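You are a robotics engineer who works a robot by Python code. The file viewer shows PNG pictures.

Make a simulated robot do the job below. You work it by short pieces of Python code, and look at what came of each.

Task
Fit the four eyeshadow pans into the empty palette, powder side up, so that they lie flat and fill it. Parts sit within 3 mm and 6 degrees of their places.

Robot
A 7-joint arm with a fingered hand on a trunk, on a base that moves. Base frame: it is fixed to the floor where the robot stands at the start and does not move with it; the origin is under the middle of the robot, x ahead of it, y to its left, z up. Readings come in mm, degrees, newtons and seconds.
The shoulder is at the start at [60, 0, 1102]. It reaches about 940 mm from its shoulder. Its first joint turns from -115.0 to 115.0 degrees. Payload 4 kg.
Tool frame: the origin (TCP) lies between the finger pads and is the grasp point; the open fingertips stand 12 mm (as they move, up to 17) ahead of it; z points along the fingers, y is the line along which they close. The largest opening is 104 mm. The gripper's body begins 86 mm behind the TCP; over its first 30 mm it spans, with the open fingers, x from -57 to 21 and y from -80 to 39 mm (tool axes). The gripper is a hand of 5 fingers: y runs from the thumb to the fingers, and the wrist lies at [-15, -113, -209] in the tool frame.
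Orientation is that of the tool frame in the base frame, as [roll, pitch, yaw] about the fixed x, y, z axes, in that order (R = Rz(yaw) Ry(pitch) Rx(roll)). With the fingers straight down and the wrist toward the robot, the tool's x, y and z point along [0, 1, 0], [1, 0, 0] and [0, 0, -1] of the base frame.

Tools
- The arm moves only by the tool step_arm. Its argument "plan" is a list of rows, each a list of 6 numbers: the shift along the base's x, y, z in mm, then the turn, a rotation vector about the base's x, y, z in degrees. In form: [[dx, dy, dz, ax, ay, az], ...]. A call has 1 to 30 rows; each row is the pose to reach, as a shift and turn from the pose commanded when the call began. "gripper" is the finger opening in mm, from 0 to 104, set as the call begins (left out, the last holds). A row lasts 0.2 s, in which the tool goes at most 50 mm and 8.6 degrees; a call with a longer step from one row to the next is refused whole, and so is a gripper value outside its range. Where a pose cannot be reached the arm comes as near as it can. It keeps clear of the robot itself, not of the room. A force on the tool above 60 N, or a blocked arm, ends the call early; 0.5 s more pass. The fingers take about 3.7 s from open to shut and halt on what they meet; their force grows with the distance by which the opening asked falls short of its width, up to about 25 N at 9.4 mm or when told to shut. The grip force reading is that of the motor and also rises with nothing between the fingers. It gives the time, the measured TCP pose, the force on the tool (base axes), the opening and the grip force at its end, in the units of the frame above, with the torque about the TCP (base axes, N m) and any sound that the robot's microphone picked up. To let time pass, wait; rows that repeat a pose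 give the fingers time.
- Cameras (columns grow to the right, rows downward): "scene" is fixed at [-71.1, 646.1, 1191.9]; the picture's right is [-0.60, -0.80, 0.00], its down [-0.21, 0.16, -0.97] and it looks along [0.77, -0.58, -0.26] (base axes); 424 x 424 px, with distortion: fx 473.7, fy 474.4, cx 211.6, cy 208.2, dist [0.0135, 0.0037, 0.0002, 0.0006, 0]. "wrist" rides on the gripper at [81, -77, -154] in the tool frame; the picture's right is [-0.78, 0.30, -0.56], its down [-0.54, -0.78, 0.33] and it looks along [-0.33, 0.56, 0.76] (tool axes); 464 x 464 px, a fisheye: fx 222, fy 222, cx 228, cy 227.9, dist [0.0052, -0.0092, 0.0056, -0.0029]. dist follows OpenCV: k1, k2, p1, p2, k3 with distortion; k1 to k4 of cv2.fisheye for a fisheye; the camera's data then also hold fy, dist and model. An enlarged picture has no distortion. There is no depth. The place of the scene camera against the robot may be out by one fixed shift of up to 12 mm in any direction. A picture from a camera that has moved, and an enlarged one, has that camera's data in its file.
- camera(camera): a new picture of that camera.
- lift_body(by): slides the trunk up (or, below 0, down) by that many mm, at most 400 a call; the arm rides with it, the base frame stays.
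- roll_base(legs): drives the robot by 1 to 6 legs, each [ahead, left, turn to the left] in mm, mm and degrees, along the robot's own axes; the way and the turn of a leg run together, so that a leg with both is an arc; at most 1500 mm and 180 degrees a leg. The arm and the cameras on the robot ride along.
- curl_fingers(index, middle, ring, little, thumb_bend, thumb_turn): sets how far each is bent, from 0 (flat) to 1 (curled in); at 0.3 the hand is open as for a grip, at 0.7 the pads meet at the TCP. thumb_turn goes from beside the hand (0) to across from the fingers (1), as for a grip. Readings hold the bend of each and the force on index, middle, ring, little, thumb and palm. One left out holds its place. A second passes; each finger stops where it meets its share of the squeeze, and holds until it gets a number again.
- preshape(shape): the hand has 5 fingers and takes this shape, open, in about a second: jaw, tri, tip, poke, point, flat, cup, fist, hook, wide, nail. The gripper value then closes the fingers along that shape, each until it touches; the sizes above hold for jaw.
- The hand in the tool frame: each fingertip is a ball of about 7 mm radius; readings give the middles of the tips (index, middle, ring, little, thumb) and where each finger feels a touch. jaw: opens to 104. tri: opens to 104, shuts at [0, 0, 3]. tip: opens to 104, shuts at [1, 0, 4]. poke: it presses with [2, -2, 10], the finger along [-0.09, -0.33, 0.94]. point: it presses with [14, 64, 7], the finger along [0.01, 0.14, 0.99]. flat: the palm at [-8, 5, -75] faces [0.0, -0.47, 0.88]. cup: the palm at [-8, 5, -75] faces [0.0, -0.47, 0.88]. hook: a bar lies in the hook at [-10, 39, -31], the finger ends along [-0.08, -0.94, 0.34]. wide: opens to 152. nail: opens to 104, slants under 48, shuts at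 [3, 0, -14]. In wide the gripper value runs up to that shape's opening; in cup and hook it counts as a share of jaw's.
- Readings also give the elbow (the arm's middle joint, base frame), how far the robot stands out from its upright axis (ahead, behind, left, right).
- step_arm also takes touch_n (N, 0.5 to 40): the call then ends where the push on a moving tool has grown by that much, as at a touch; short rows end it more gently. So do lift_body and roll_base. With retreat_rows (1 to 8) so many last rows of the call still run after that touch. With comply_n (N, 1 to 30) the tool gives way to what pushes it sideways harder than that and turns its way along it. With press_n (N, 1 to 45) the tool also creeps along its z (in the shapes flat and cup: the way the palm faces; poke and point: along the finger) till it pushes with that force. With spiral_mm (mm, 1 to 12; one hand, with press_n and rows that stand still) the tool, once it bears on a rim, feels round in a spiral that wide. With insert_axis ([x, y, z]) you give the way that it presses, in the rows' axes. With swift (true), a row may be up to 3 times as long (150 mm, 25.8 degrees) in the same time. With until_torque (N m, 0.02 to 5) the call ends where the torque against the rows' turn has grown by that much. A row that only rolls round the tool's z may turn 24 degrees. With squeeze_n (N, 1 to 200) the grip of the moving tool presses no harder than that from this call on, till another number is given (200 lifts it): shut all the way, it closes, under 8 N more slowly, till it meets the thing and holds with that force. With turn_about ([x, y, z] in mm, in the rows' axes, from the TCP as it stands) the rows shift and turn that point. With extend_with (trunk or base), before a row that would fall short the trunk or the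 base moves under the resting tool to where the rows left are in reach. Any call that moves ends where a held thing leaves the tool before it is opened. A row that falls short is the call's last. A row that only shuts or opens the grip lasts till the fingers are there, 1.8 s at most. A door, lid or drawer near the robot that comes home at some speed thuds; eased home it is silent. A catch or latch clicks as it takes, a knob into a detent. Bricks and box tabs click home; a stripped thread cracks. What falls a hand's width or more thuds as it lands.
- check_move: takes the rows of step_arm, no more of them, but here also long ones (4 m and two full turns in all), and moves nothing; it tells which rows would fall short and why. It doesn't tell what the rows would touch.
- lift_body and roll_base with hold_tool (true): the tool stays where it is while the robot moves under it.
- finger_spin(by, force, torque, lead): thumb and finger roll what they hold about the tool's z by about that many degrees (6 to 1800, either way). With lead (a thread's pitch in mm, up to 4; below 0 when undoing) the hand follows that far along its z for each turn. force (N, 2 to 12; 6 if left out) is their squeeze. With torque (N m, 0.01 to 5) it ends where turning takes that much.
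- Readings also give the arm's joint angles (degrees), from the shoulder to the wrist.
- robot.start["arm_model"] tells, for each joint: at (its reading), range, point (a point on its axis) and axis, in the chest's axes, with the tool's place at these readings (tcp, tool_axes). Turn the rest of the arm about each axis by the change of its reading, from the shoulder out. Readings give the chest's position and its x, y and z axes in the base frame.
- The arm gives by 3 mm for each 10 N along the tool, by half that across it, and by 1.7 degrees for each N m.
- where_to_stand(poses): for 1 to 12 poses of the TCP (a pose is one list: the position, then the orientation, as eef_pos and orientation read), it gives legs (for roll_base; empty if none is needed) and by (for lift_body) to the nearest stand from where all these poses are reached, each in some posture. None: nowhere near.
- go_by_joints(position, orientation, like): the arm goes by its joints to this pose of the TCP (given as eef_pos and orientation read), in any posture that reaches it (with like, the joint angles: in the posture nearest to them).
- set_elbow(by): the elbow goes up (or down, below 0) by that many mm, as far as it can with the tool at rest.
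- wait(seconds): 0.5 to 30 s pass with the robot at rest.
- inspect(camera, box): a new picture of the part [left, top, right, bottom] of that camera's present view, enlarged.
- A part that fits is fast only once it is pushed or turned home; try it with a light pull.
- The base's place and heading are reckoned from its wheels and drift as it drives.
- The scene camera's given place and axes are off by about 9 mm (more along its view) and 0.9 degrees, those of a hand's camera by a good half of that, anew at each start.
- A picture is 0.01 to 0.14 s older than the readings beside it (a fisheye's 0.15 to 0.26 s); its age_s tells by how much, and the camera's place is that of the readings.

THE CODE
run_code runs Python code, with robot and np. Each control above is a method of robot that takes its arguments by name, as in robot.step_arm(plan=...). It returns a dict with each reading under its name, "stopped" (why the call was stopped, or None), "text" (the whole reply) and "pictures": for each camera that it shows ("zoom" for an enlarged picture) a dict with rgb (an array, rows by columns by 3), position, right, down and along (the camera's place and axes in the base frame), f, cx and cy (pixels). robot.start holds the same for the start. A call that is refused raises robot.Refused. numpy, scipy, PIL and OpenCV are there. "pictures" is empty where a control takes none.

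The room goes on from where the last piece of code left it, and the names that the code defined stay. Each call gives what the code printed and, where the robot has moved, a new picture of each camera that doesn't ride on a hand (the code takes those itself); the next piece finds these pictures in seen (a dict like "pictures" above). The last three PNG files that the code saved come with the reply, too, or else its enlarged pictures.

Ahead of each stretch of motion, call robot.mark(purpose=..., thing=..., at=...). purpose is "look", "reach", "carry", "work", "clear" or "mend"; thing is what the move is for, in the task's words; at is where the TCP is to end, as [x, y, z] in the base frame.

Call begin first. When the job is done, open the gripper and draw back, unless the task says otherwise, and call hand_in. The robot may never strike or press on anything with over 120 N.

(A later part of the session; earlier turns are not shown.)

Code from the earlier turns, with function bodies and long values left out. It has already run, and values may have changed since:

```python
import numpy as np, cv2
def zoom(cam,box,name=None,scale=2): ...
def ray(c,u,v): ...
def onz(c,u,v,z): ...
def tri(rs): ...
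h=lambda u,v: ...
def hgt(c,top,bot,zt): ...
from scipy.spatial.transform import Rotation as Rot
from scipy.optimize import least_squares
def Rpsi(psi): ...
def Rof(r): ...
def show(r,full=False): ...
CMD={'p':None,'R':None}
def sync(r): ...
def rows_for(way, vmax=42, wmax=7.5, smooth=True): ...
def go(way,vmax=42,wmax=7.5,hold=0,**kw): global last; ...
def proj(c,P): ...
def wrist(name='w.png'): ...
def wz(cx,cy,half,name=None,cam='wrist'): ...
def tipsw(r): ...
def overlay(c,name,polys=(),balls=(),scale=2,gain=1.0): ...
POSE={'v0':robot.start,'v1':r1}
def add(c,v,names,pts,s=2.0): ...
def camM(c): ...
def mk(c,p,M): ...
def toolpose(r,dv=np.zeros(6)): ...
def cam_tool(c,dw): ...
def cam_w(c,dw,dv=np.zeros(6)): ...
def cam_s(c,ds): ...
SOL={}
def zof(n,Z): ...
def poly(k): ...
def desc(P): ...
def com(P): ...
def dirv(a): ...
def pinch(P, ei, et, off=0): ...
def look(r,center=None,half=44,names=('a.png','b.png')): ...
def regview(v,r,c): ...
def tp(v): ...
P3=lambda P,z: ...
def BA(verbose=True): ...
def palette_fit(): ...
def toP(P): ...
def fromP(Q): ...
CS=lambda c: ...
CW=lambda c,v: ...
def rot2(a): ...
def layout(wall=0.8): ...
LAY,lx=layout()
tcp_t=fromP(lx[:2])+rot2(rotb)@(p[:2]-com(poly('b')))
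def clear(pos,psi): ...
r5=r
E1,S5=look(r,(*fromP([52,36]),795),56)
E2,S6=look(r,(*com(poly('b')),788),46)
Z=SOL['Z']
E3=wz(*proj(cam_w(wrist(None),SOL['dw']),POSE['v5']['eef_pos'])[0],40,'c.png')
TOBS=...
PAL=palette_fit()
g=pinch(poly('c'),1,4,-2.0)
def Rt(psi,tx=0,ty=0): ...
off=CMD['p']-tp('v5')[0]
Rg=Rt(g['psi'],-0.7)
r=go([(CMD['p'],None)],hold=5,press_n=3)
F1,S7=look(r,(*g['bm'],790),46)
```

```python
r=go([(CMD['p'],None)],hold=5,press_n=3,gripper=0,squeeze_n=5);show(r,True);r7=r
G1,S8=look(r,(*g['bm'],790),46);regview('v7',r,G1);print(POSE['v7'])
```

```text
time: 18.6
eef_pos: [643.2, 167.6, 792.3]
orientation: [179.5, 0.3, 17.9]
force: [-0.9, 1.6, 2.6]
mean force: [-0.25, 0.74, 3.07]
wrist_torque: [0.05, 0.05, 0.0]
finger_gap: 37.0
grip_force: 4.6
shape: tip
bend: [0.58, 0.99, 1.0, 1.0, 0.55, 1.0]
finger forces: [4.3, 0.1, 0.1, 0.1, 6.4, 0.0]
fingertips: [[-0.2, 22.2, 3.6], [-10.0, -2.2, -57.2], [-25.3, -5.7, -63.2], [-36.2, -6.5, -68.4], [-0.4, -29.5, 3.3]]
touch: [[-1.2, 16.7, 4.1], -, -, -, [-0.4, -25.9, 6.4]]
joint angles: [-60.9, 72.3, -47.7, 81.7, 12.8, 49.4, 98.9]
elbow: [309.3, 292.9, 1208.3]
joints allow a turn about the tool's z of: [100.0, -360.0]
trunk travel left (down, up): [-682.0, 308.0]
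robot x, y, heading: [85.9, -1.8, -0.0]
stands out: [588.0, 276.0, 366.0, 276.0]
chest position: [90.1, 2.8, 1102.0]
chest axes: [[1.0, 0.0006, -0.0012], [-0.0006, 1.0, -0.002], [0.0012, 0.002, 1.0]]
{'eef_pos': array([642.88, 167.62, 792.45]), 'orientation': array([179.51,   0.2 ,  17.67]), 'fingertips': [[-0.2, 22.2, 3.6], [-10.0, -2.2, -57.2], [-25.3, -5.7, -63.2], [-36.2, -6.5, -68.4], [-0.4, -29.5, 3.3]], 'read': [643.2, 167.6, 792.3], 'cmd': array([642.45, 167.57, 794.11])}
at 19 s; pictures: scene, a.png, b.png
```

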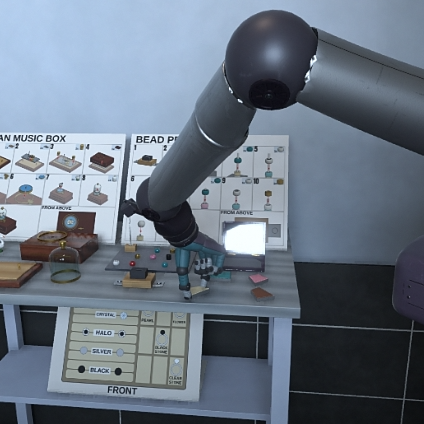

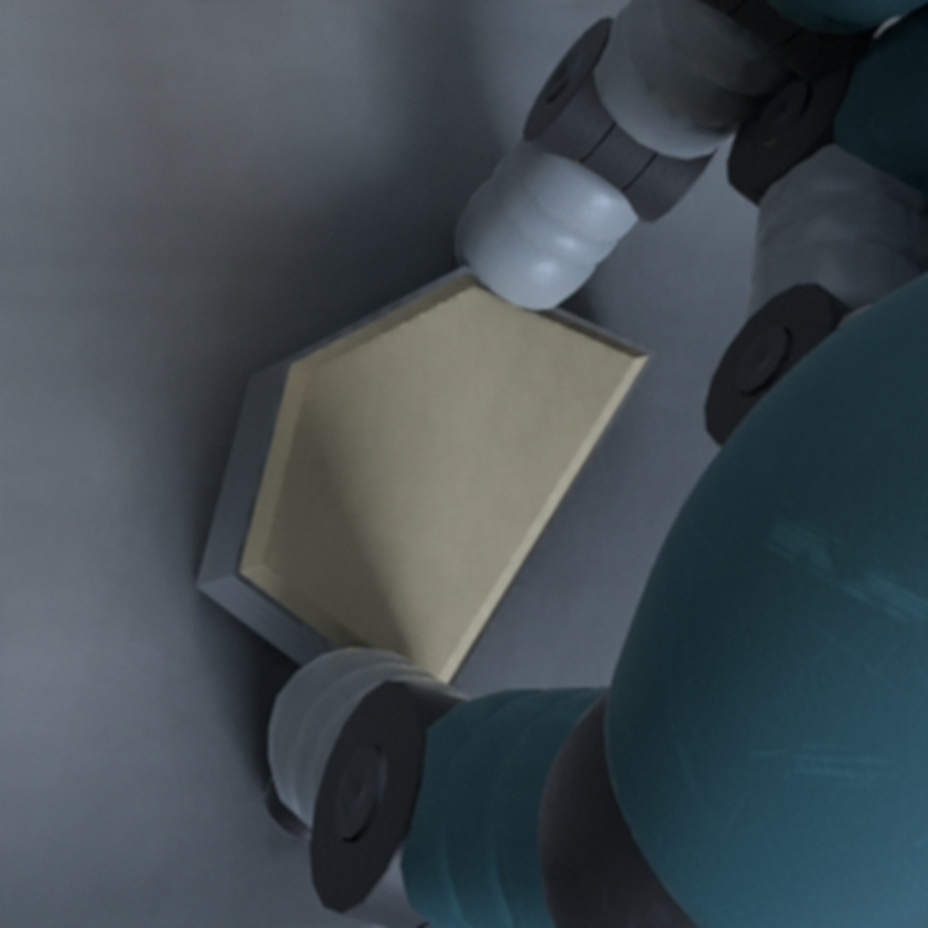

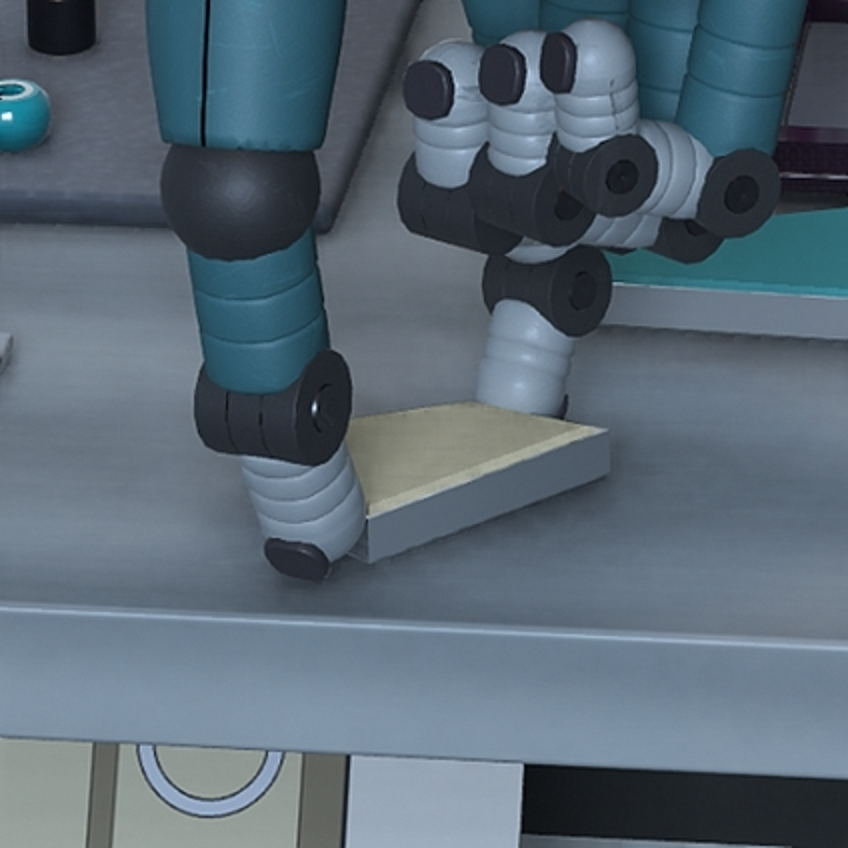

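```python
CMD['p'][2]=791.4
robot.mark(purpose='carry',thing='beige eyeshadow pan',at=[float(tcp_t[0]),float(tcp_t[1]),800])
r=go([(CMD['p']+[0,0,8],None)],vmax=4);show(r,True);r8=r
H1,S9=look(r,(*g['bm'],795),46);regview('v8',r,H1);print(POSE['v8'])
```

```text
time: 19.8
eef_pos: [641.9, 168.8, 798.8]
orientation: [179.3, 0.3, 17.9]
force: [0.8, -0.6, 1.0]
wrist_torque: [0.02, 0.02, 0.0]
finger_gap: 32.0
grip_force: 2.5
shape: tip
bend: [0.6, 0.97, 0.99, 1.0, 0.56, 1.0]
finger forces: [1.7, 0.1, 0.0, 0.0, 1.4, 0.0]
fingertips: [[0.5, 19.1, 4.6], [-8.5, -2.9, -53.9], [-25.7, -5.7, -61.2], [-36.5, -6.4, -67.0], [1.8, -24.0, 1.3]]
touch: [[0.0, 14.5, 6.0], -, -, -, [-5.2, -25.1, 10.8]]
joint angles: [-61.3, 71.5, -48.1, 82.1, 12.5, 49.9, 98.8]
elbow: [308.3, 293.5, 1212.9]
joints allow a turn about the tool's z of: [100.0, -360.0]
trunk travel left (down, up): [-682.0, 308.0]
robot x, y, heading: [85.9, -1.8, -0.0]
stands out: [588.0, 276.0, 365.0, 276.0]
chest position: [90.3, 2.7, 1102.0]
chest axes: [[1.0, 0.0006, -0.0014], [-0.0006, 1.0, -0.0019], [0.0014, 0.0019, 1.0]]
{'eef_pos': array([642.17, 168.16, 800.02]), 'orientation': array([179.31,   0.2 ,  17.63]), 'fingertips': [[0.5, 19.1, 4.6], [-8.5, -2.9, -53.9], [-25.7, -5.7, -61.2], [-36.5, -6.4, -67.0], [1.8, -24.0, 1.3]], 'read': [641.9, 168.8, 798.8], 'cmd': array([642.45, 167.57, 799.4 ])}
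at 20 s; pictures: scene, a.png, b.png
```

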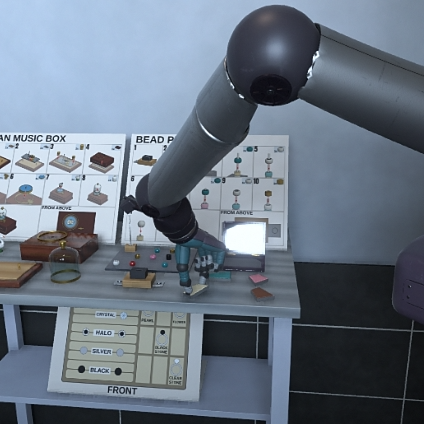

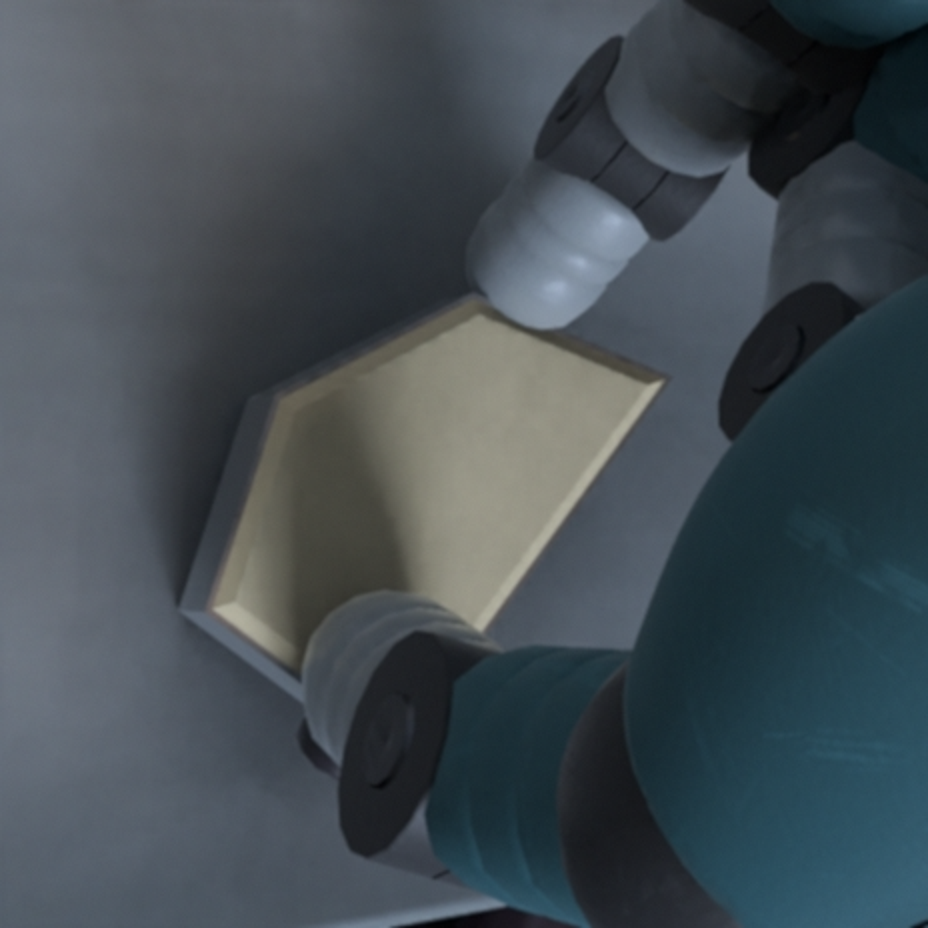

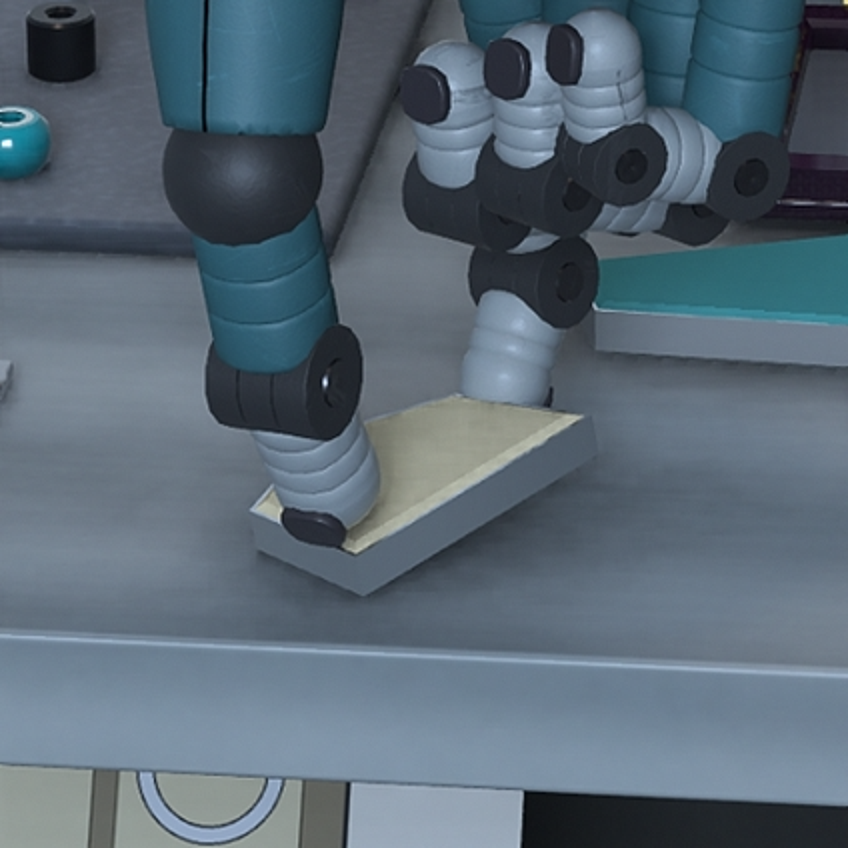

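```python
robot.mark(purpose='mend',thing='beige eyeshadow pan',at=[641,172,806])
r=go([(CMD['p']+[0,0,-2],None)],hold=4,gripper=56);show(r)
r=go([(CMD['p']+[-1,4,9],Rt(g['psi']))],vmax=8);show(r)
r=robot.preshape(shape='nail');show(r)
r=go([(CMD['p']+[0,0,-4],None)],hold=10,gripper=47);show(r,True);r9=r
I1,S10=look(r,(640,172,800),50);regview('v9',r,I1);print(POSE['v9'])
```

```text
{'stopped': None, 'time': 21.2, 'eef_pos': [641.2, 168.1, 798.1], 'orientation': [179.2, 0.3, 17.9], 'force': [-0.1, 0.6, -1.4], 'finger_gap': 56.4, 'grip_force': 0.0, 'finger forces': [0.0, 0.0, 0.0, 0.0, 0.0, 0.0], 'fingertips': [[-0.5, 34.3, 4.4], [-8.3, -3.6, -47.3], [-25.1, -7.0, -55.7], [-36.8, -7.1, -62.7], [0.1, -36.0, 2.8]], 'joint angles': [-61.3, 71.7, -48.0, 82.2, 12.6, 49.7, 98.9]}
{'stopped': None, 'time': 22.3, 'eef_pos': [641.3, 171.0, 804.7], 'orientation': [179.9, 0.3, 17.8], 'force': [-1.0, -0.4, -0.1], 'finger_gap': 56.0, 'grip_force': 0.1, 'finger forces': [0.1, 0.0, 0.1, 0.0, 0.1, 0.0], 'fingertips': [[-0.5, 34.3, 4.4], [-8.3, -3.6, -47.3], [-24.8, -6.8, -54.8], [-36.5, -8.4, -61.8], [-0.2, -35.5, 2.6]], 'joint angles': [-61.5, 70.4, -48.1, 82.5, 12.5, 50.2, 98.4]}
{'stopped': None, 'time': 23.2, 'eef_pos': [641.7, 171.1, 804.8], 'orientation': [-179.9, 0.3, 17.7], 'force': [0.2, 0.4, -0.4], 'finger_gap': 96.5, 'grip_force': 0.0, 'finger forces': [0.0, 0.1, 0.0, 0.0, 0.1, 0.0], 'fingertips': [[-0.4, 57.4, 2.5], [-8.3, -3.6, -47.3], [-24.8, -6.8, -54.8], [-36.5, -8.4, -61.8], [-0.3, -59.4, 1.9]], 'joint angles': [-61.4, 70.4, -48.1, 82.4, 12.5, 50.3, 98.4]}
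time: 25.8
eef_pos: [639.5, 173.1, 800.9]
orientation: [-179.9, 0.3, 17.7]
force: [-0.2, -0.1, 0.7]
mean force: [-0.17, 0.1, -0.14]
wrist_torque: [0.0, 0.04, -0.01]
finger_gap: 46.7
grip_force: 0.1
shape: nail
bend: [0.6, 0.93, 0.95, 0.96, 0.39, 1.0]
finger forces: [0.0, 0.1, 0.1, 0.0, 0.0, 0.0]
fingertips: [[0.9, 31.0, -14.0], [-9.1, -3.5, -47.1], [-24.8, -6.8, -54.8], [-36.2, -8.9, -61.6], [1.3, -30.7, -15.1]]
joint angles: [-61.4, 70.9, -47.9, 82.2, 12.7, 50.1, 98.6]
elbow: [305.2, 290.0, 1215.6]
joints allow a turn about the tool's z of: [100.0, -360.0]
trunk travel left (down, up): [-682.0, 308.0]
robot x, y, heading: [85.9, -1.8, -0.0]
stands out: [587.0, 276.0, 364.0, 276.0]
chest position: [90.4, 2.8, 1102.0]
chest axes: [[1.0, 0.0006, -0.0014], [-0.0006, 1.0, -0.002], [0.0014, 0.002, 1.0]]
{'eef_pos': array([640.36, 171.58, 802.26]), 'orientation': array([179.91,   0.17,  17.57]), 'fingertips': [[0.9, 31.0, -14.0], [-9.1, -3.5, -47.1], [-24.8, -6.8, -54.8], [-36.2, -8.9, -61.6], [1.3, -30.7, -15.1]], 'read': [639.5, 173.1, 800.9], 'cmd': array([641.45, 171.57, 802.4 ])}
at 26 s; pictures: scene, a.png, b.png
```

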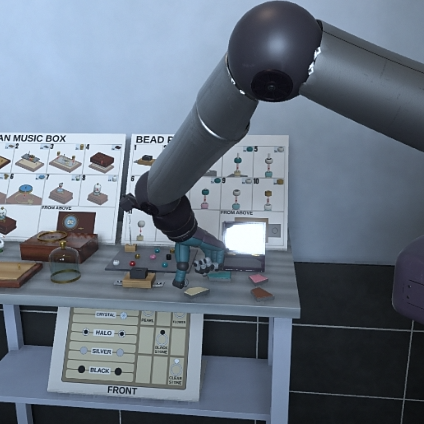

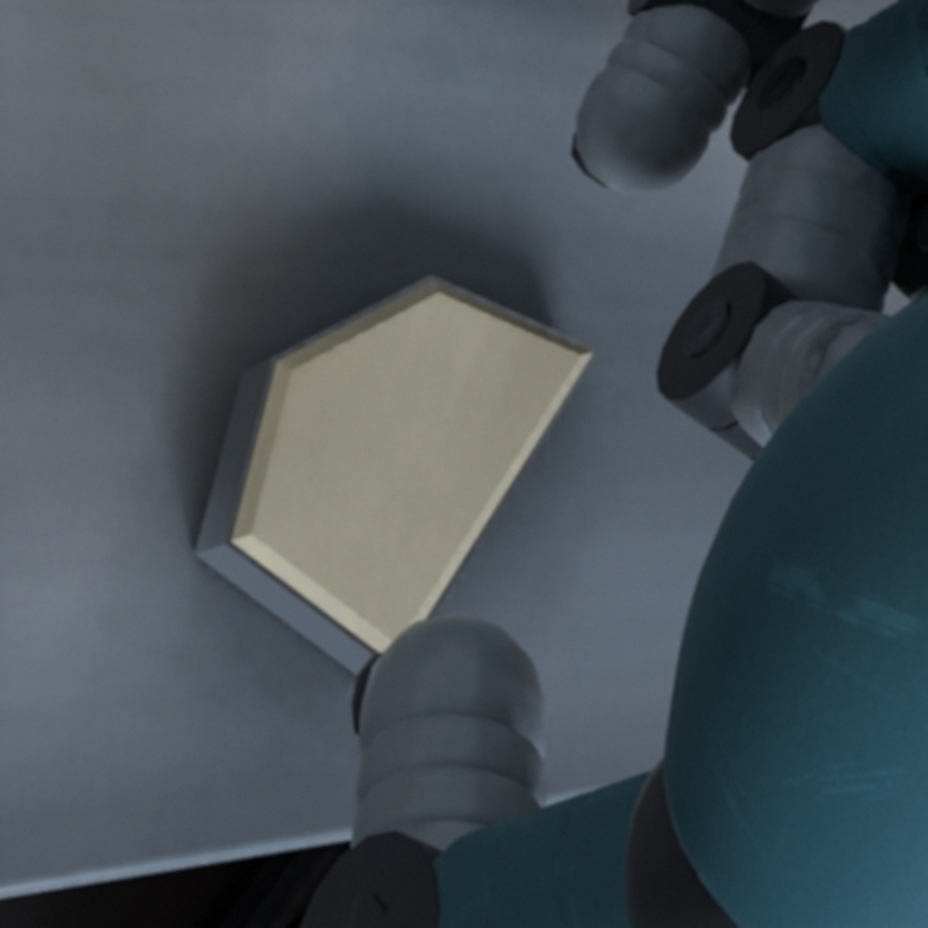

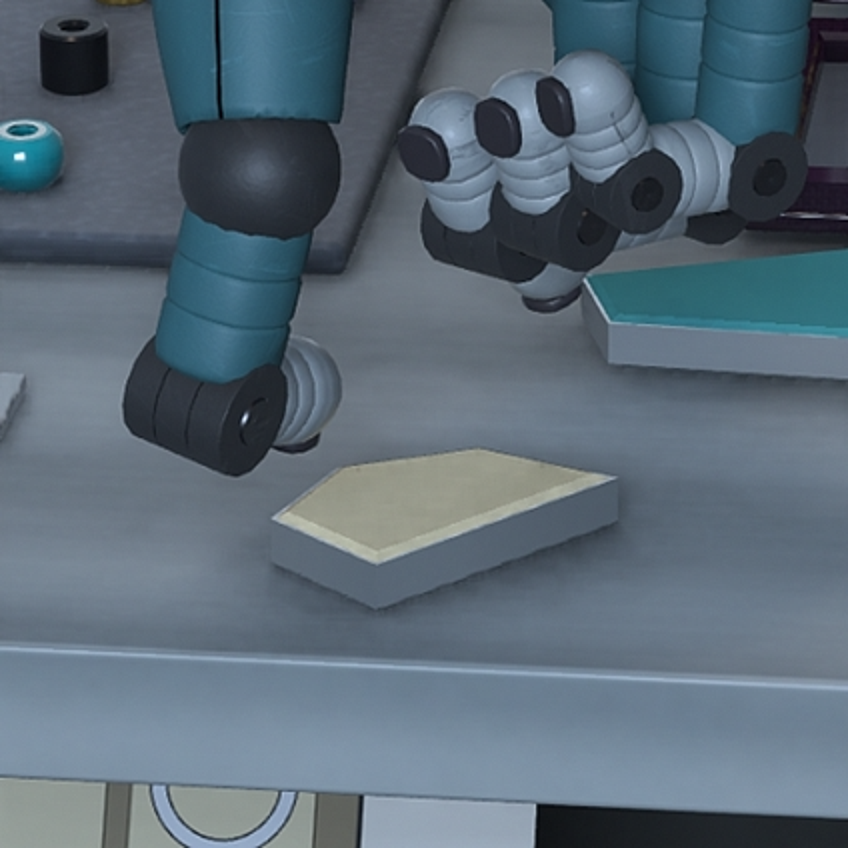

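```python
add(F1,'v6','c0 c1 c2 c3 c4 c4_ c0_ c3_',[(440,715),(661,355),(475,265),(298,359),(248,567),(207,582),(399,727),(260,377)])
add(I1,'v9','d1 d2 d3 d4 d4_ d0_ d3_',[(597,351),(433,275),(273,360),(227,542),(194,554),(357,678),(244,373)]);add(S10,None,'d0 d1 d4 d0_',[(376,565),(618,477),(272,518),(377,609)])
TOBS+=[(I1,True,'v9',0,h(643,126),2),(I1,True,'v9',4,h(452,707),2),(S10,False,'v9',4,h(288,390),3)]
for v in('v7','v8'): POSE.pop(v)
BA();desc(poly('d'));g=pinch(poly('d'),1,4,-0.5);print(g)
def tips(v):
    p,M=tp(v);return np.array([p+M@(np.array(POSE[v]['fingertips'][i])+SOL['dt'].get((v,i),0)) for i in(0,4)])
print(tp('v9')[0],tips('v9'),tips('v9').mean(0))
T=tips('v9');overlay(CW(I1,'v9'),'a.png',[P3(poly('d'),SOL['Z'][0]+SOL['Z'][1])],[(T[0],6.5),(T[1],7.6)])
q=proj(CS(robot.start['pictures']['scene']),T.mean(0))[0];S11=wz(*q,18,None,'scene');overlay(CS(S11),'b.png',[],[(T[0],6.5),(T[1],7.6)],gain=1.5)
```

```text
dw [-0.67 -0.92 -4.84 -0.05  0.15  0.36] +- [0.65 1.1  0.89 0.15 0.11 0.2 ] 
ds [2.24 9.9  0.64 0.36 0.19 0.47] 
Z [780.56   7.16   9.76   4.61] +- [0.55 0.1  0.3  0.41]
{'v0': [1.9, 2.62, 0.24, -0.04, 0.0, -0.01], 'v1': [0.64, 0.95, -0.88, 0.06, -0.04, -0.1], 'v2': [-1.55, 0.49, 1.01, -0.06, -0.01, 0.24], 'v3': [-0.26, 0.21, -0.25, -0.01, -0.0, 0.04], 'v4': [-0.36, -0.75, 0.57, -0.02, -0.0, -0.11], 'v5': [0.29, 0.16, -1.09, 0.1, -0.01, 0.03], 'v6': [0.8, -1.68, 0.44, -0.01, -0.0, -0.02], 'v9': [-0.03, -0.04, -0.06, -0.0, 0.0, 0.01]} {('v0', 0): [-0.0, 0.0, -0.1], ('v0', 1): [0.1, -0.0, 0.3], ('v0', 4): [-0.0, 0.0, -0.2], ('v1', 0): [0.2, 1.6, -0.6], ('v1', 4): [-0.7, 0.1, -0.3], ('v2', 0): [0.0, -1.3, 0.4], ('v2', 4): [-0.1, 2.8, 0.2], ('v3', 0): [-0.0, 0.4, 0.1], ('v3', 4): [-0.1, 1.2, -0.1], ('v5', 0): [0.8, -5.4, 0.2], ('v5', 4): [-0.3, 5.8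, -0.3], ('v9', 0): [0.0, 1.1, 0.0], ('v9', 4): [0.2, -0.2, 0.4]}
rms 0.6242175929466037 [(None, 'i3', [-0.1, -2.2]), ('v1', 'i4', [1.0, 2.0]), ('v1', 'i4f', [-3.4, -1.1]), ('v4', 'b1', [0.7, 1.9]), ('v5', 't1', [2.5, 0.6]), ('v5', 't1_', [-1.9, -1.7])] tips [ 0.41  0.72 -1.06 -0.19 -0.    0.31  0.19 -0.87 -0.06  0.46  0.03  0.05
 -2.11 -0.89  1.35 -0.42 -1.46  0.81 -1.39  0.38  1.15 -1.82  0.27 -0.1
 -0.64 -0.04 -0.39  0.08  0.04 -0.23  0.38  0.86 -0.83 -0.45  2.82 -0.35
 -0.81  0.33  0.06  0.08  0.53  0.09 -0.35 -0.16]
[[627.7, 189.6], [630.1, 144.0], [650.9, 153.8], [658.1, 175.4], [649.6, 193.0]] 
  L [45.69 23.02 22.74 19.58 22.19] dir [ -86.91   25.38   71.54  115.83 -171.08] int [ 95.83  67.71 133.84 135.71 106.91]
{'psi': np.float64(-72.85226639483473), 'mid': array([640.57, 171.21]), 'w': np.float64(40.70908563491291), 'info': [(np.float64(18.2), np.float64(23.0)), (np.float64(15.2), np.float64(22.2))], 'bi': array([649.44, 145.71]), 'bt': array([633.35, 198.37]), 'bm': array([641.4 , 172.04])}
[640.33 171.54 802.2 ] [[650.96 141.23 816.24]
 [632.43 201.45 816.89]] [641.69 171.34 816.57]
at 26 s; pictures: a.png, b.png
```

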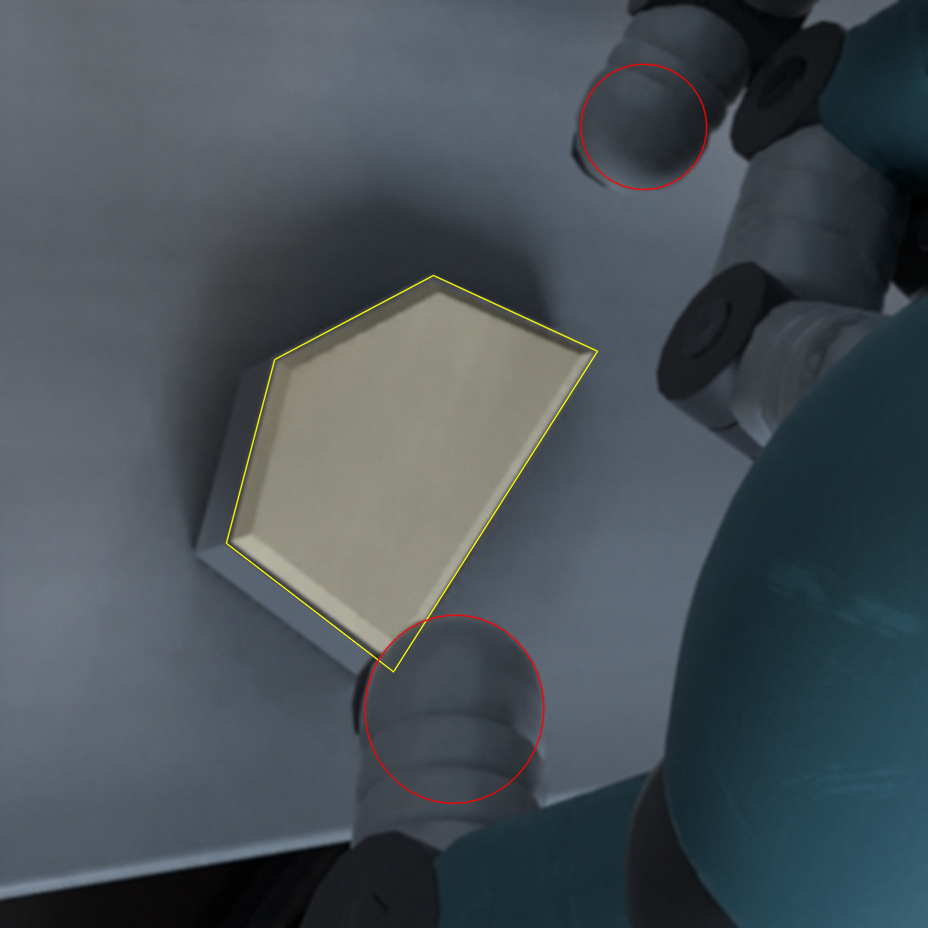

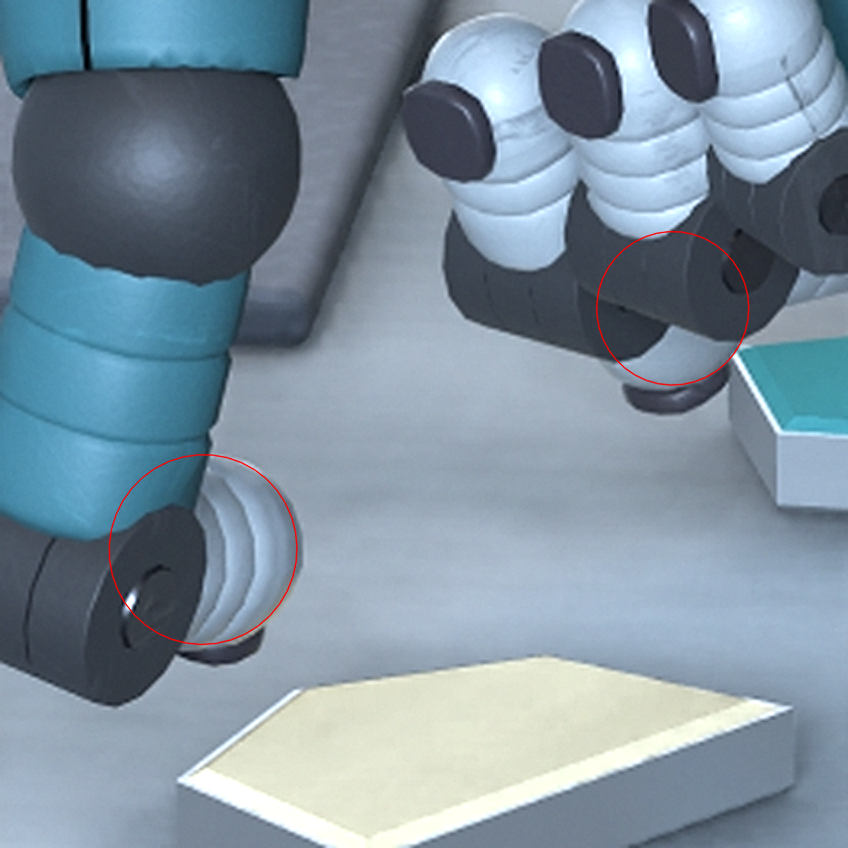

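```python
robot.mark(purpose='mend',thing='beige eyeshadow pan',at=[640,172,773])
d=g['bm']-T.mean(0)[:2]
r=go([(CMD['p']+[*d,-15],None),(CMD['p']+[*d,-26.5],None)],vmax=8);show(r)
r=go([(CMD['p'],None)],hold=5,press_n=2.5);show(r,True);r10=r
J1,S12=look(r,(*g['bm'],790),50);regview('v10',r,J1);print(POSE['v10'])
```

```text
{'stopped': None, 'time': 27.2, 'eef_pos': [640.7, 173.2, 775.5], 'orientation': [-179.9, 0.1, 17.9], 'force': [0.5, -0.7, 0.5], 'finger_gap': 46.6, 'grip_force': 0.0, 'finger forces': [0.0, 0.0, 0.0, 0.1, 0.0, 0.1], 'fingertips': [[0.9, 31.0, -14.0], [-9.1, -3.5, -47.1], [-24.8, -6.8, -54.8], [-36.2, -8.9, -61.6], [1.3, -30.7, -15.1]], 'joint angles': [-60.7, 73.9, -46.7, 81.0, 13.5, 48.5, 99.8]}
time: 29.0
eef_pos: [640.5, 173.1, 773.9]
orientation: [179.9, 0.1, 17.7]
force: [-1.4, -0.6, 2.4]
mean force: [0.18, 0.13, 1.77]
wrist_torque: [0.04, 0.01, 0.03]
finger_gap: 46.7
grip_force: 0.1
shape: nail
bend: [0.6, 0.93, 0.95, 0.96, 0.39, 1.0]
finger forces: [0.8, 0.0, 0.0, 0.0, 1.6, 0.0]
fingertips: [[0.9, 31.0, -14.0], [-9.1, -3.5, -47.1], [-24.8, -6.8, -54.8], [-36.2, -8.9, -61.6], [1.3, -30.7, -15.1]]
touch: [[4.4, 28.4, -6.2], -, -, -, [-1.7, -26.7, -6.3]]
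joint angles: [-60.6, 74.2, -46.6, 80.8, 13.5, 48.4, 99.9]
elbow: [312.2, 292.7, 1196.6]
joints allow a turn about the tool's z of: [100.0, -360.0]
trunk travel left (down, up): [-682.0, 308.0]
robot x, y, heading: [85.9, -1.8, -0.0]
stands out: [586.0, 276.0, 368.0, 276.0]
chest position: [90.2, 2.8, 1102.0]
chest axes: [[1.0, 0.0007, -0.0013], [-0.0007, 1.0, -0.002], [0.0013, 0.002, 1.0]]
{'eef_pos': array([639.75, 173.08, 774.14]), 'orientation': array([-179.93,    0.09,   17.64]), 'fingertips': [[0.9, 31.0, -14.0], [-9.1, -3.5, -47.1], [-24.8, -6.8, -54.8], [-36.2, -8.9, -61.6], [1.3, -30.7, -15.1]], 'read': [640.5, 173.1, 773.9], 'cmd': array([641.16, 172.26, 775.9 ])}
at 29 s; pictures: scene, a.png, b.png
```

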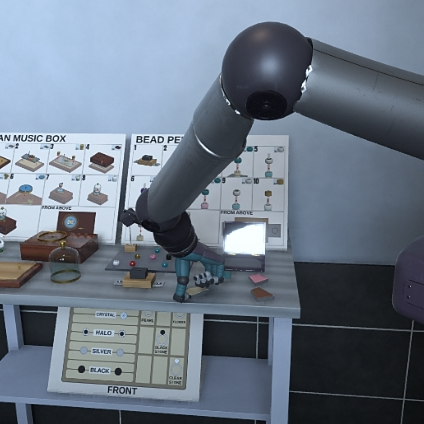

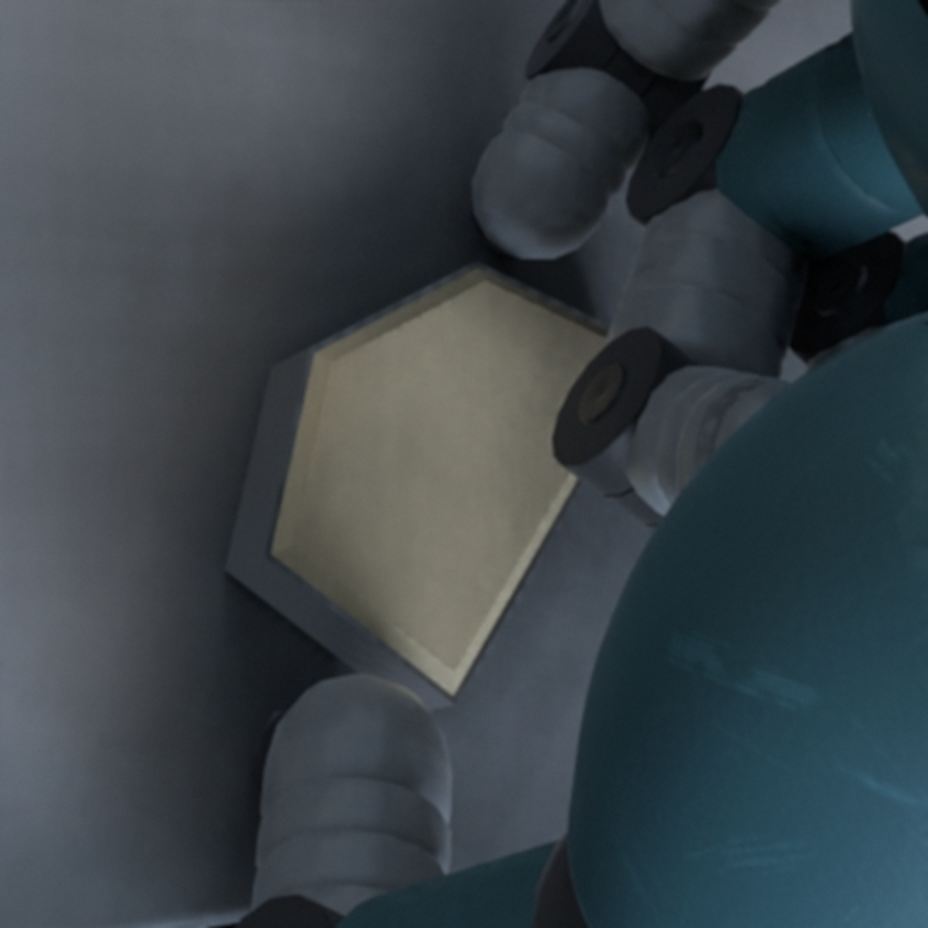

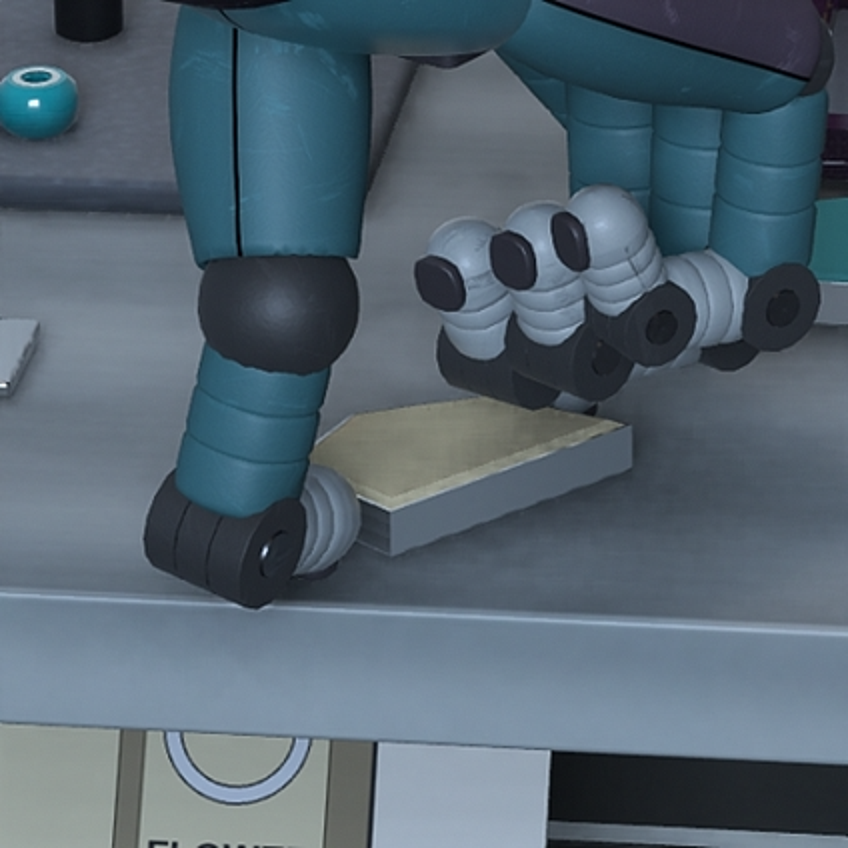

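```python
r=go([(CMD['p'],None)],hold=4,press_n=3,gripper=0,squeeze_n=5);show(r,True);r11=r
CMD['p'][2]=773.2
K1,S13=look(r,(*g['bm'],790),50,('c.png',None))
robot.mark(purpose='carry',thing='beige eyeshadow pan',at=[float(tcp_t[0]),float(tcp_t[1]),784])
r=go([(CMD['p']+[0,0,11],None)],vmax=6);show(r,True);r12=r
L1,S14=look(r,(*g['bm'],795),50);regview('v12',r,L1);print(POSE['v12'])
```

```text
time: 31.5
eef_pos: [640.2, 171.7, 773.7]
orientation: [179.8, 0.1, 17.7]
force: [-0.6, 0.1, 3.2]
mean force: [-0.53, -0.36, 3.38]
wrist_torque: [-0.01, -0.06, -0.01]
finger_gap: 36.6
grip_force: 5.1
shape: nail
bend: [0.68, 0.99, 1.0, 1.0, 0.46, 1.0]
finger forces: [7.0, 0.0, 0.0, 0.0, 5.6, 0.0]
fingertips: [[2.2, 25.8, -15.6], [-9.5, -2.8, -57.0], [-25.9, -4.8, -64.1], [-36.8, -5.8, -69.2], [1.1, -25.5, -14.4]]
touch: [[0.7, 21.7, -10.7], -, -, -, [-0.5, -21.4, -12.6]]
joint angles: [-60.6, 74.4, -46.5, 80.7, 13.5, 48.4, 100.1]
elbow: [316.1, 294.7, 1197.2]
joints allow a turn about the tool's z of: [100.0, -360.0]
trunk travel left (down, up): [-682.0, 308.0]
robot x, y, heading: [85.9, -1.8, -0.0]
stands out: [586.0, 276.0, 368.0, 276.0]
chest position: [89.9, 2.7, 1102.1]
chest axes: [[1.0, 0.0007, -0.0011], [-0.0007, 1.0, -0.0019], [0.0011, 0.0019, 1.0]]
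time: 32.5
eef_pos: [641.6, 172.7, 782.6]
orientation: [179.9, 0.2, 17.7]
force: [0.3, 0.4, 0.0]
wrist_torque: [-0.02, -0.01, -0.01]
finger_gap: 36.5
grip_force: 2.8
shape: nail
bend: [0.66, 0.98, 0.99, 1.0, 0.47, 1.0]
finger forces: [3.5, 0.0, 0.0, 0.0, 3.8, 0.1]
fingertips: [[1.1, 26.1, -14.4], [-9.5, -3.1, -55.2], [-25.4, -5.4, -61.1], [-35.4, -6.8, -67.3], [1.1, -25.5, -14.4]]
touch: [[0.6, 21.2, -14.6], -, -, -, [-1.1, -19.8, -12.1]]
joint angles: [-60.8, 73.1, -46.9, 81.2, 13.2, 49.0, 99.6]
elbow: [311.4, 293.0, 1201.6]
joints allow a turn about the tool's z of: [100.0, -360.0]
trunk travel left (down, up): [-682.0, 308.0]
robot x, y, heading: [85.9, -1.8, -0.0]
stands out: [587.0, 276.0, 367.0, 276.0]
chest position: [90.4, 2.8, 1102.0]
chest axes: [[1.0, 0.0006, -0.0015], [-0.0006, 1.0, -0.002], [0.0015, 0.002, 1.0]]
{'eef_pos': array([639.36, 172.02, 781.1 ]), 'orientation': array([179.92,   0.2 ,  17.63]), 'fingertips': [[1.1, 26.1, -14.4], [-9.5, -3.1, -55.2], [-25.4, -5.4, -61.1], [-35.4, -6.8, -67.3], [1.1, -25.5, -14.4]], 'read': [641.6, 172.7, 782.6], 'cmd': array([641.16, 172.26, 784.2 ])}
at 33 s; pictures: scene, c.png, a.png, b.png
```

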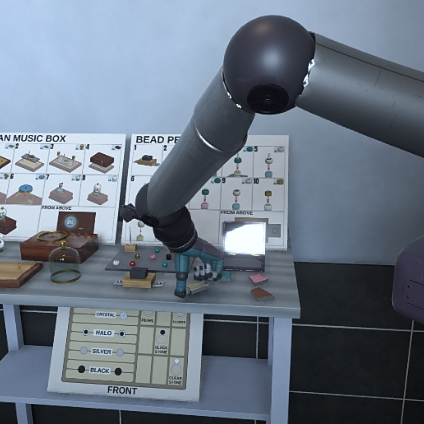

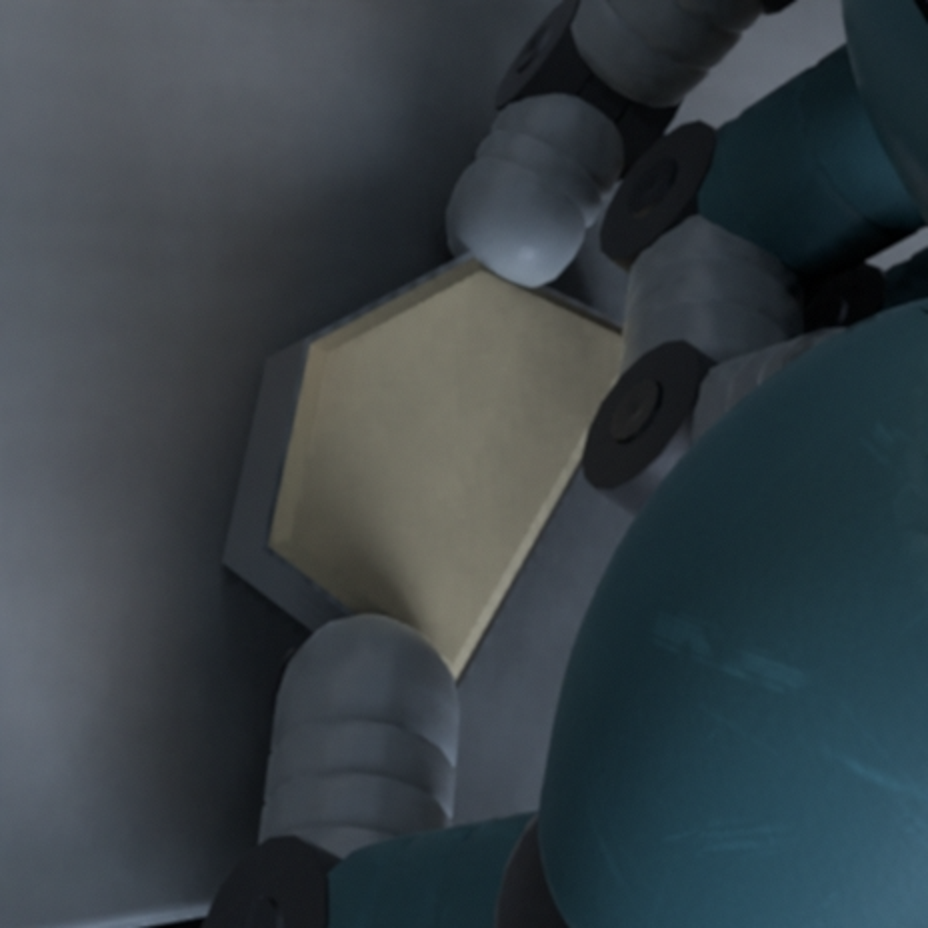

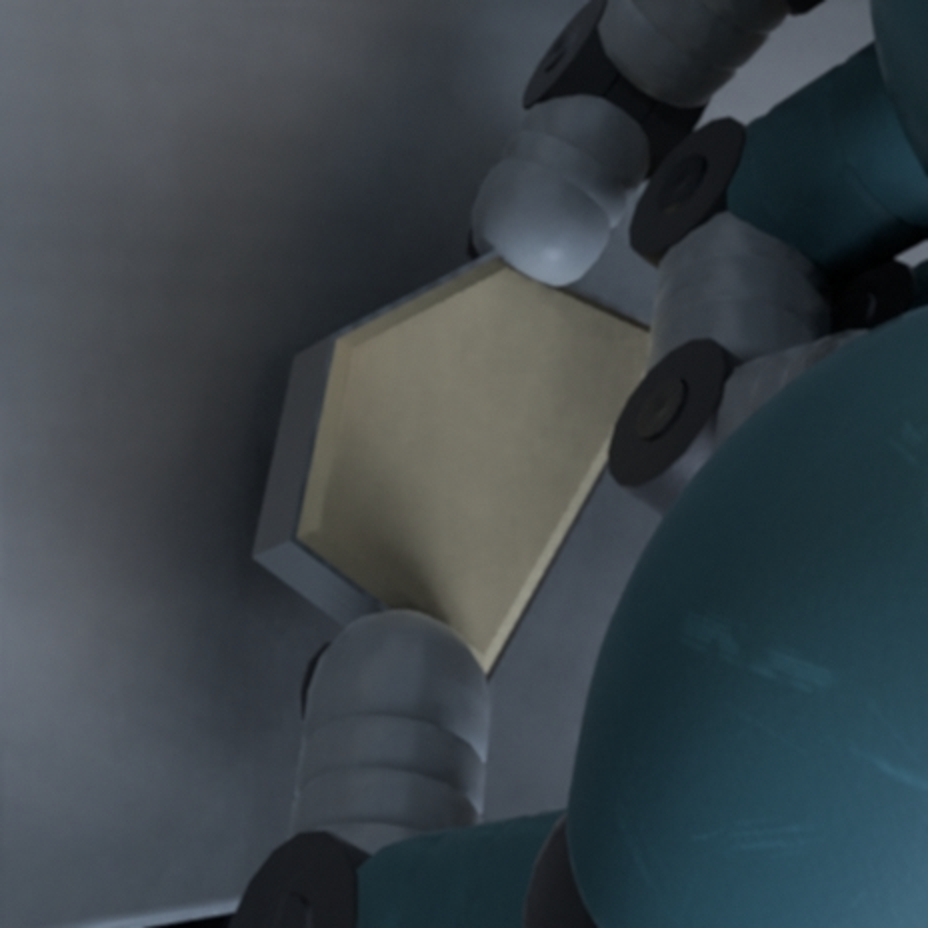

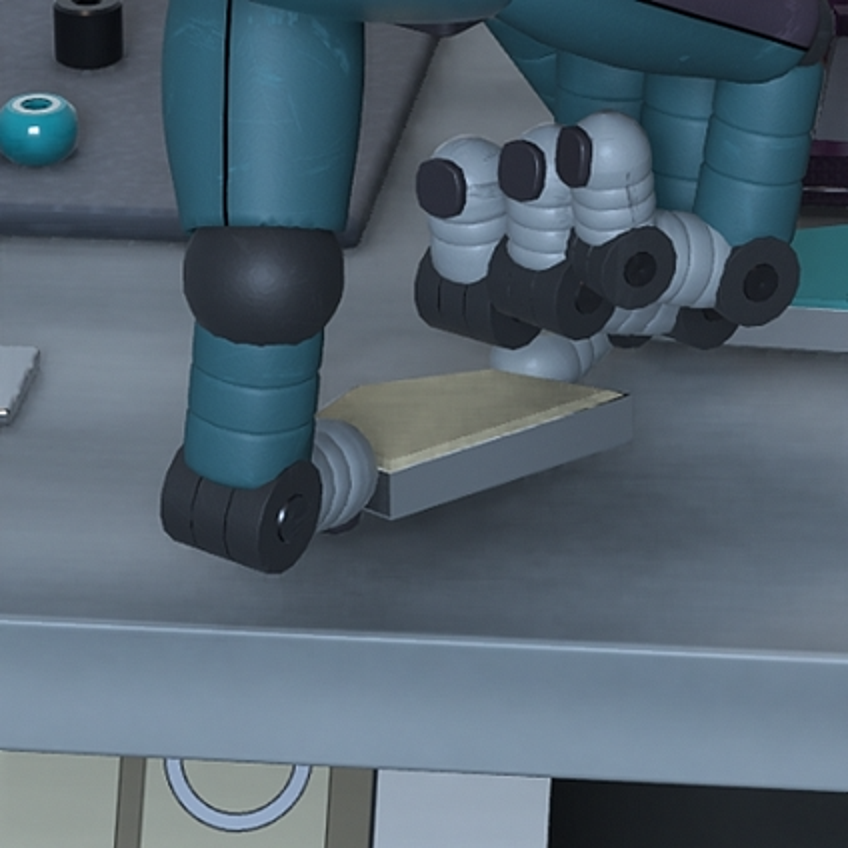

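```python
HAND=[((1,26,-14),9),((4,43,-22),10),((7,54,-48),11),((12,35,-80),13),((1,-26,-14),9),((2,-49,-22),12),((4,-50,-55),13),((5,-48,-90),20),((0,10,-100),25),((-40,20,-90),20),((-48,28,-35),11),((-30,25,-28),11),((-45,-10,-110),20),((81,-77,-154),28),((-15,-70,-150),45),((-15,-113,-209),55)]
SH={k:poly(k)-com(poly(k)) for k in 'brtp'}
HP=7.16
def pan3(k,x,bottom=False):
    # pose x = (cx,cy,z of bottom,yaw,tilt x,tilt y), base frame
    R=Rot.from_rotvec([x[4],x[5],0],degrees=True)*Rot.from_euler('z',x[3],degrees=True)
    return R.apply(P3(SH[k],0 if bottom else HP))+x[:3]
def fitpan(k,obs,x0,sz=1.0,st=2.0):
    def res(x):
        R=[]
        for C,names,pts in obs:
            for n,q in zip(names.split(),pts): R+=list(proj(C,pan3(k,x,n.endswith('_'))[int(n[0])])[0]-h(*q))
        return np.r_[R,(x[2]-x0[2])/sz,x[4]/st,x[5]/st]
    s=least_squares(res,np.array(x0,float));print('fit',s.x,'res',s.fun.round(1));return s.x
POSE.pop('v10');v12=POSE.pop('v12')
xb=fitpan('b',[(cam_w(L1,SOL['dw']),'3 4 3_ 4_',[(333,335),(292,539),(294,357),(251,557)])],[640,172,v12['eef_pos'][2]+6.6,0,0,0])
rotb=lx[2]+PAL[2]-xb[3];tcp_t=fromP(lx[:2])+rot2(rotb)@(v12['eef_pos'][:2]-xb[:2])
psi0=CMD['R'].as_euler('xyz',degrees=True)[2]-90;psit=psi0+rotb
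way=[(CMD['p']+[2,-8,20],psi0-3),((*(tcp_t-dirv(PAL[2]+90)*22),806),psit+6),((*tcp_t,790),psit)]
cl=[clear(*o) for o in rows_for(way)];print(tcp_t,psit,min(cl),clear((*tcp_t,783),psit))
assert min(cl)[0]>10
r=go(way,vmax=22,wmax=7);show(r);r13=r
M1,S15=look(r,(*fromP([56,38]),795),56);regview('v13',r,M1);print(POSE['v13'])
```

```text
fit [640.55 170.02 787.92   0.38   1.02   1.03] res [ 0.1  0.4 -0.1  0.4 -0.2 -0.1  0.2 -0.7  0.2  0.5  0.5]
[695.14 -24.04] -141.81970430934598 (np.float64(14.0), 5) (np.float64(11.5), 5)
{'stopped': None, 'time': 35.4, 'eef_pos': [694.2, -22.7, 787.1], 'orientation': [-179.8, -0.2, -51.8], 'force': [0.2, 0.6, -1.2], 'finger_gap': 36.5, 'grip_force': 2.9, 'finger forces': [3.4, 0.1, 0.1, 0.0, 3.9, 0.1], 'fingertips': [[1.1, 26.1, -14.4], [-10.1, -2.7, -54.3], [-25.4, -5.4, -61.1], [-35.4, -6.8, -67.3], [1.1, -25.5, -14.4]], 'joint angles': [-24.6, 83.3, -50.4, 50.2, 28.1, 89.3, 132.5]}
{'eef_pos': array([694.47, -23.47, 787.64]), 'orientation': array([-179.84,   -0.11,  -52.04]), 'fingertips': [[1.1, 26.1, -14.4], [-10.1, -2.7, -54.3], [-25.4, -5.4, -61.1], [-35.4, -6.8, -67.3], [1.1, -25.5, -14.4]], 'read': [694.2, -22.7, 787.1], 'cmd': array([695.14, -24.04, 790.  ])}
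at 35 s; pictures: scene, a.png, b.png
```

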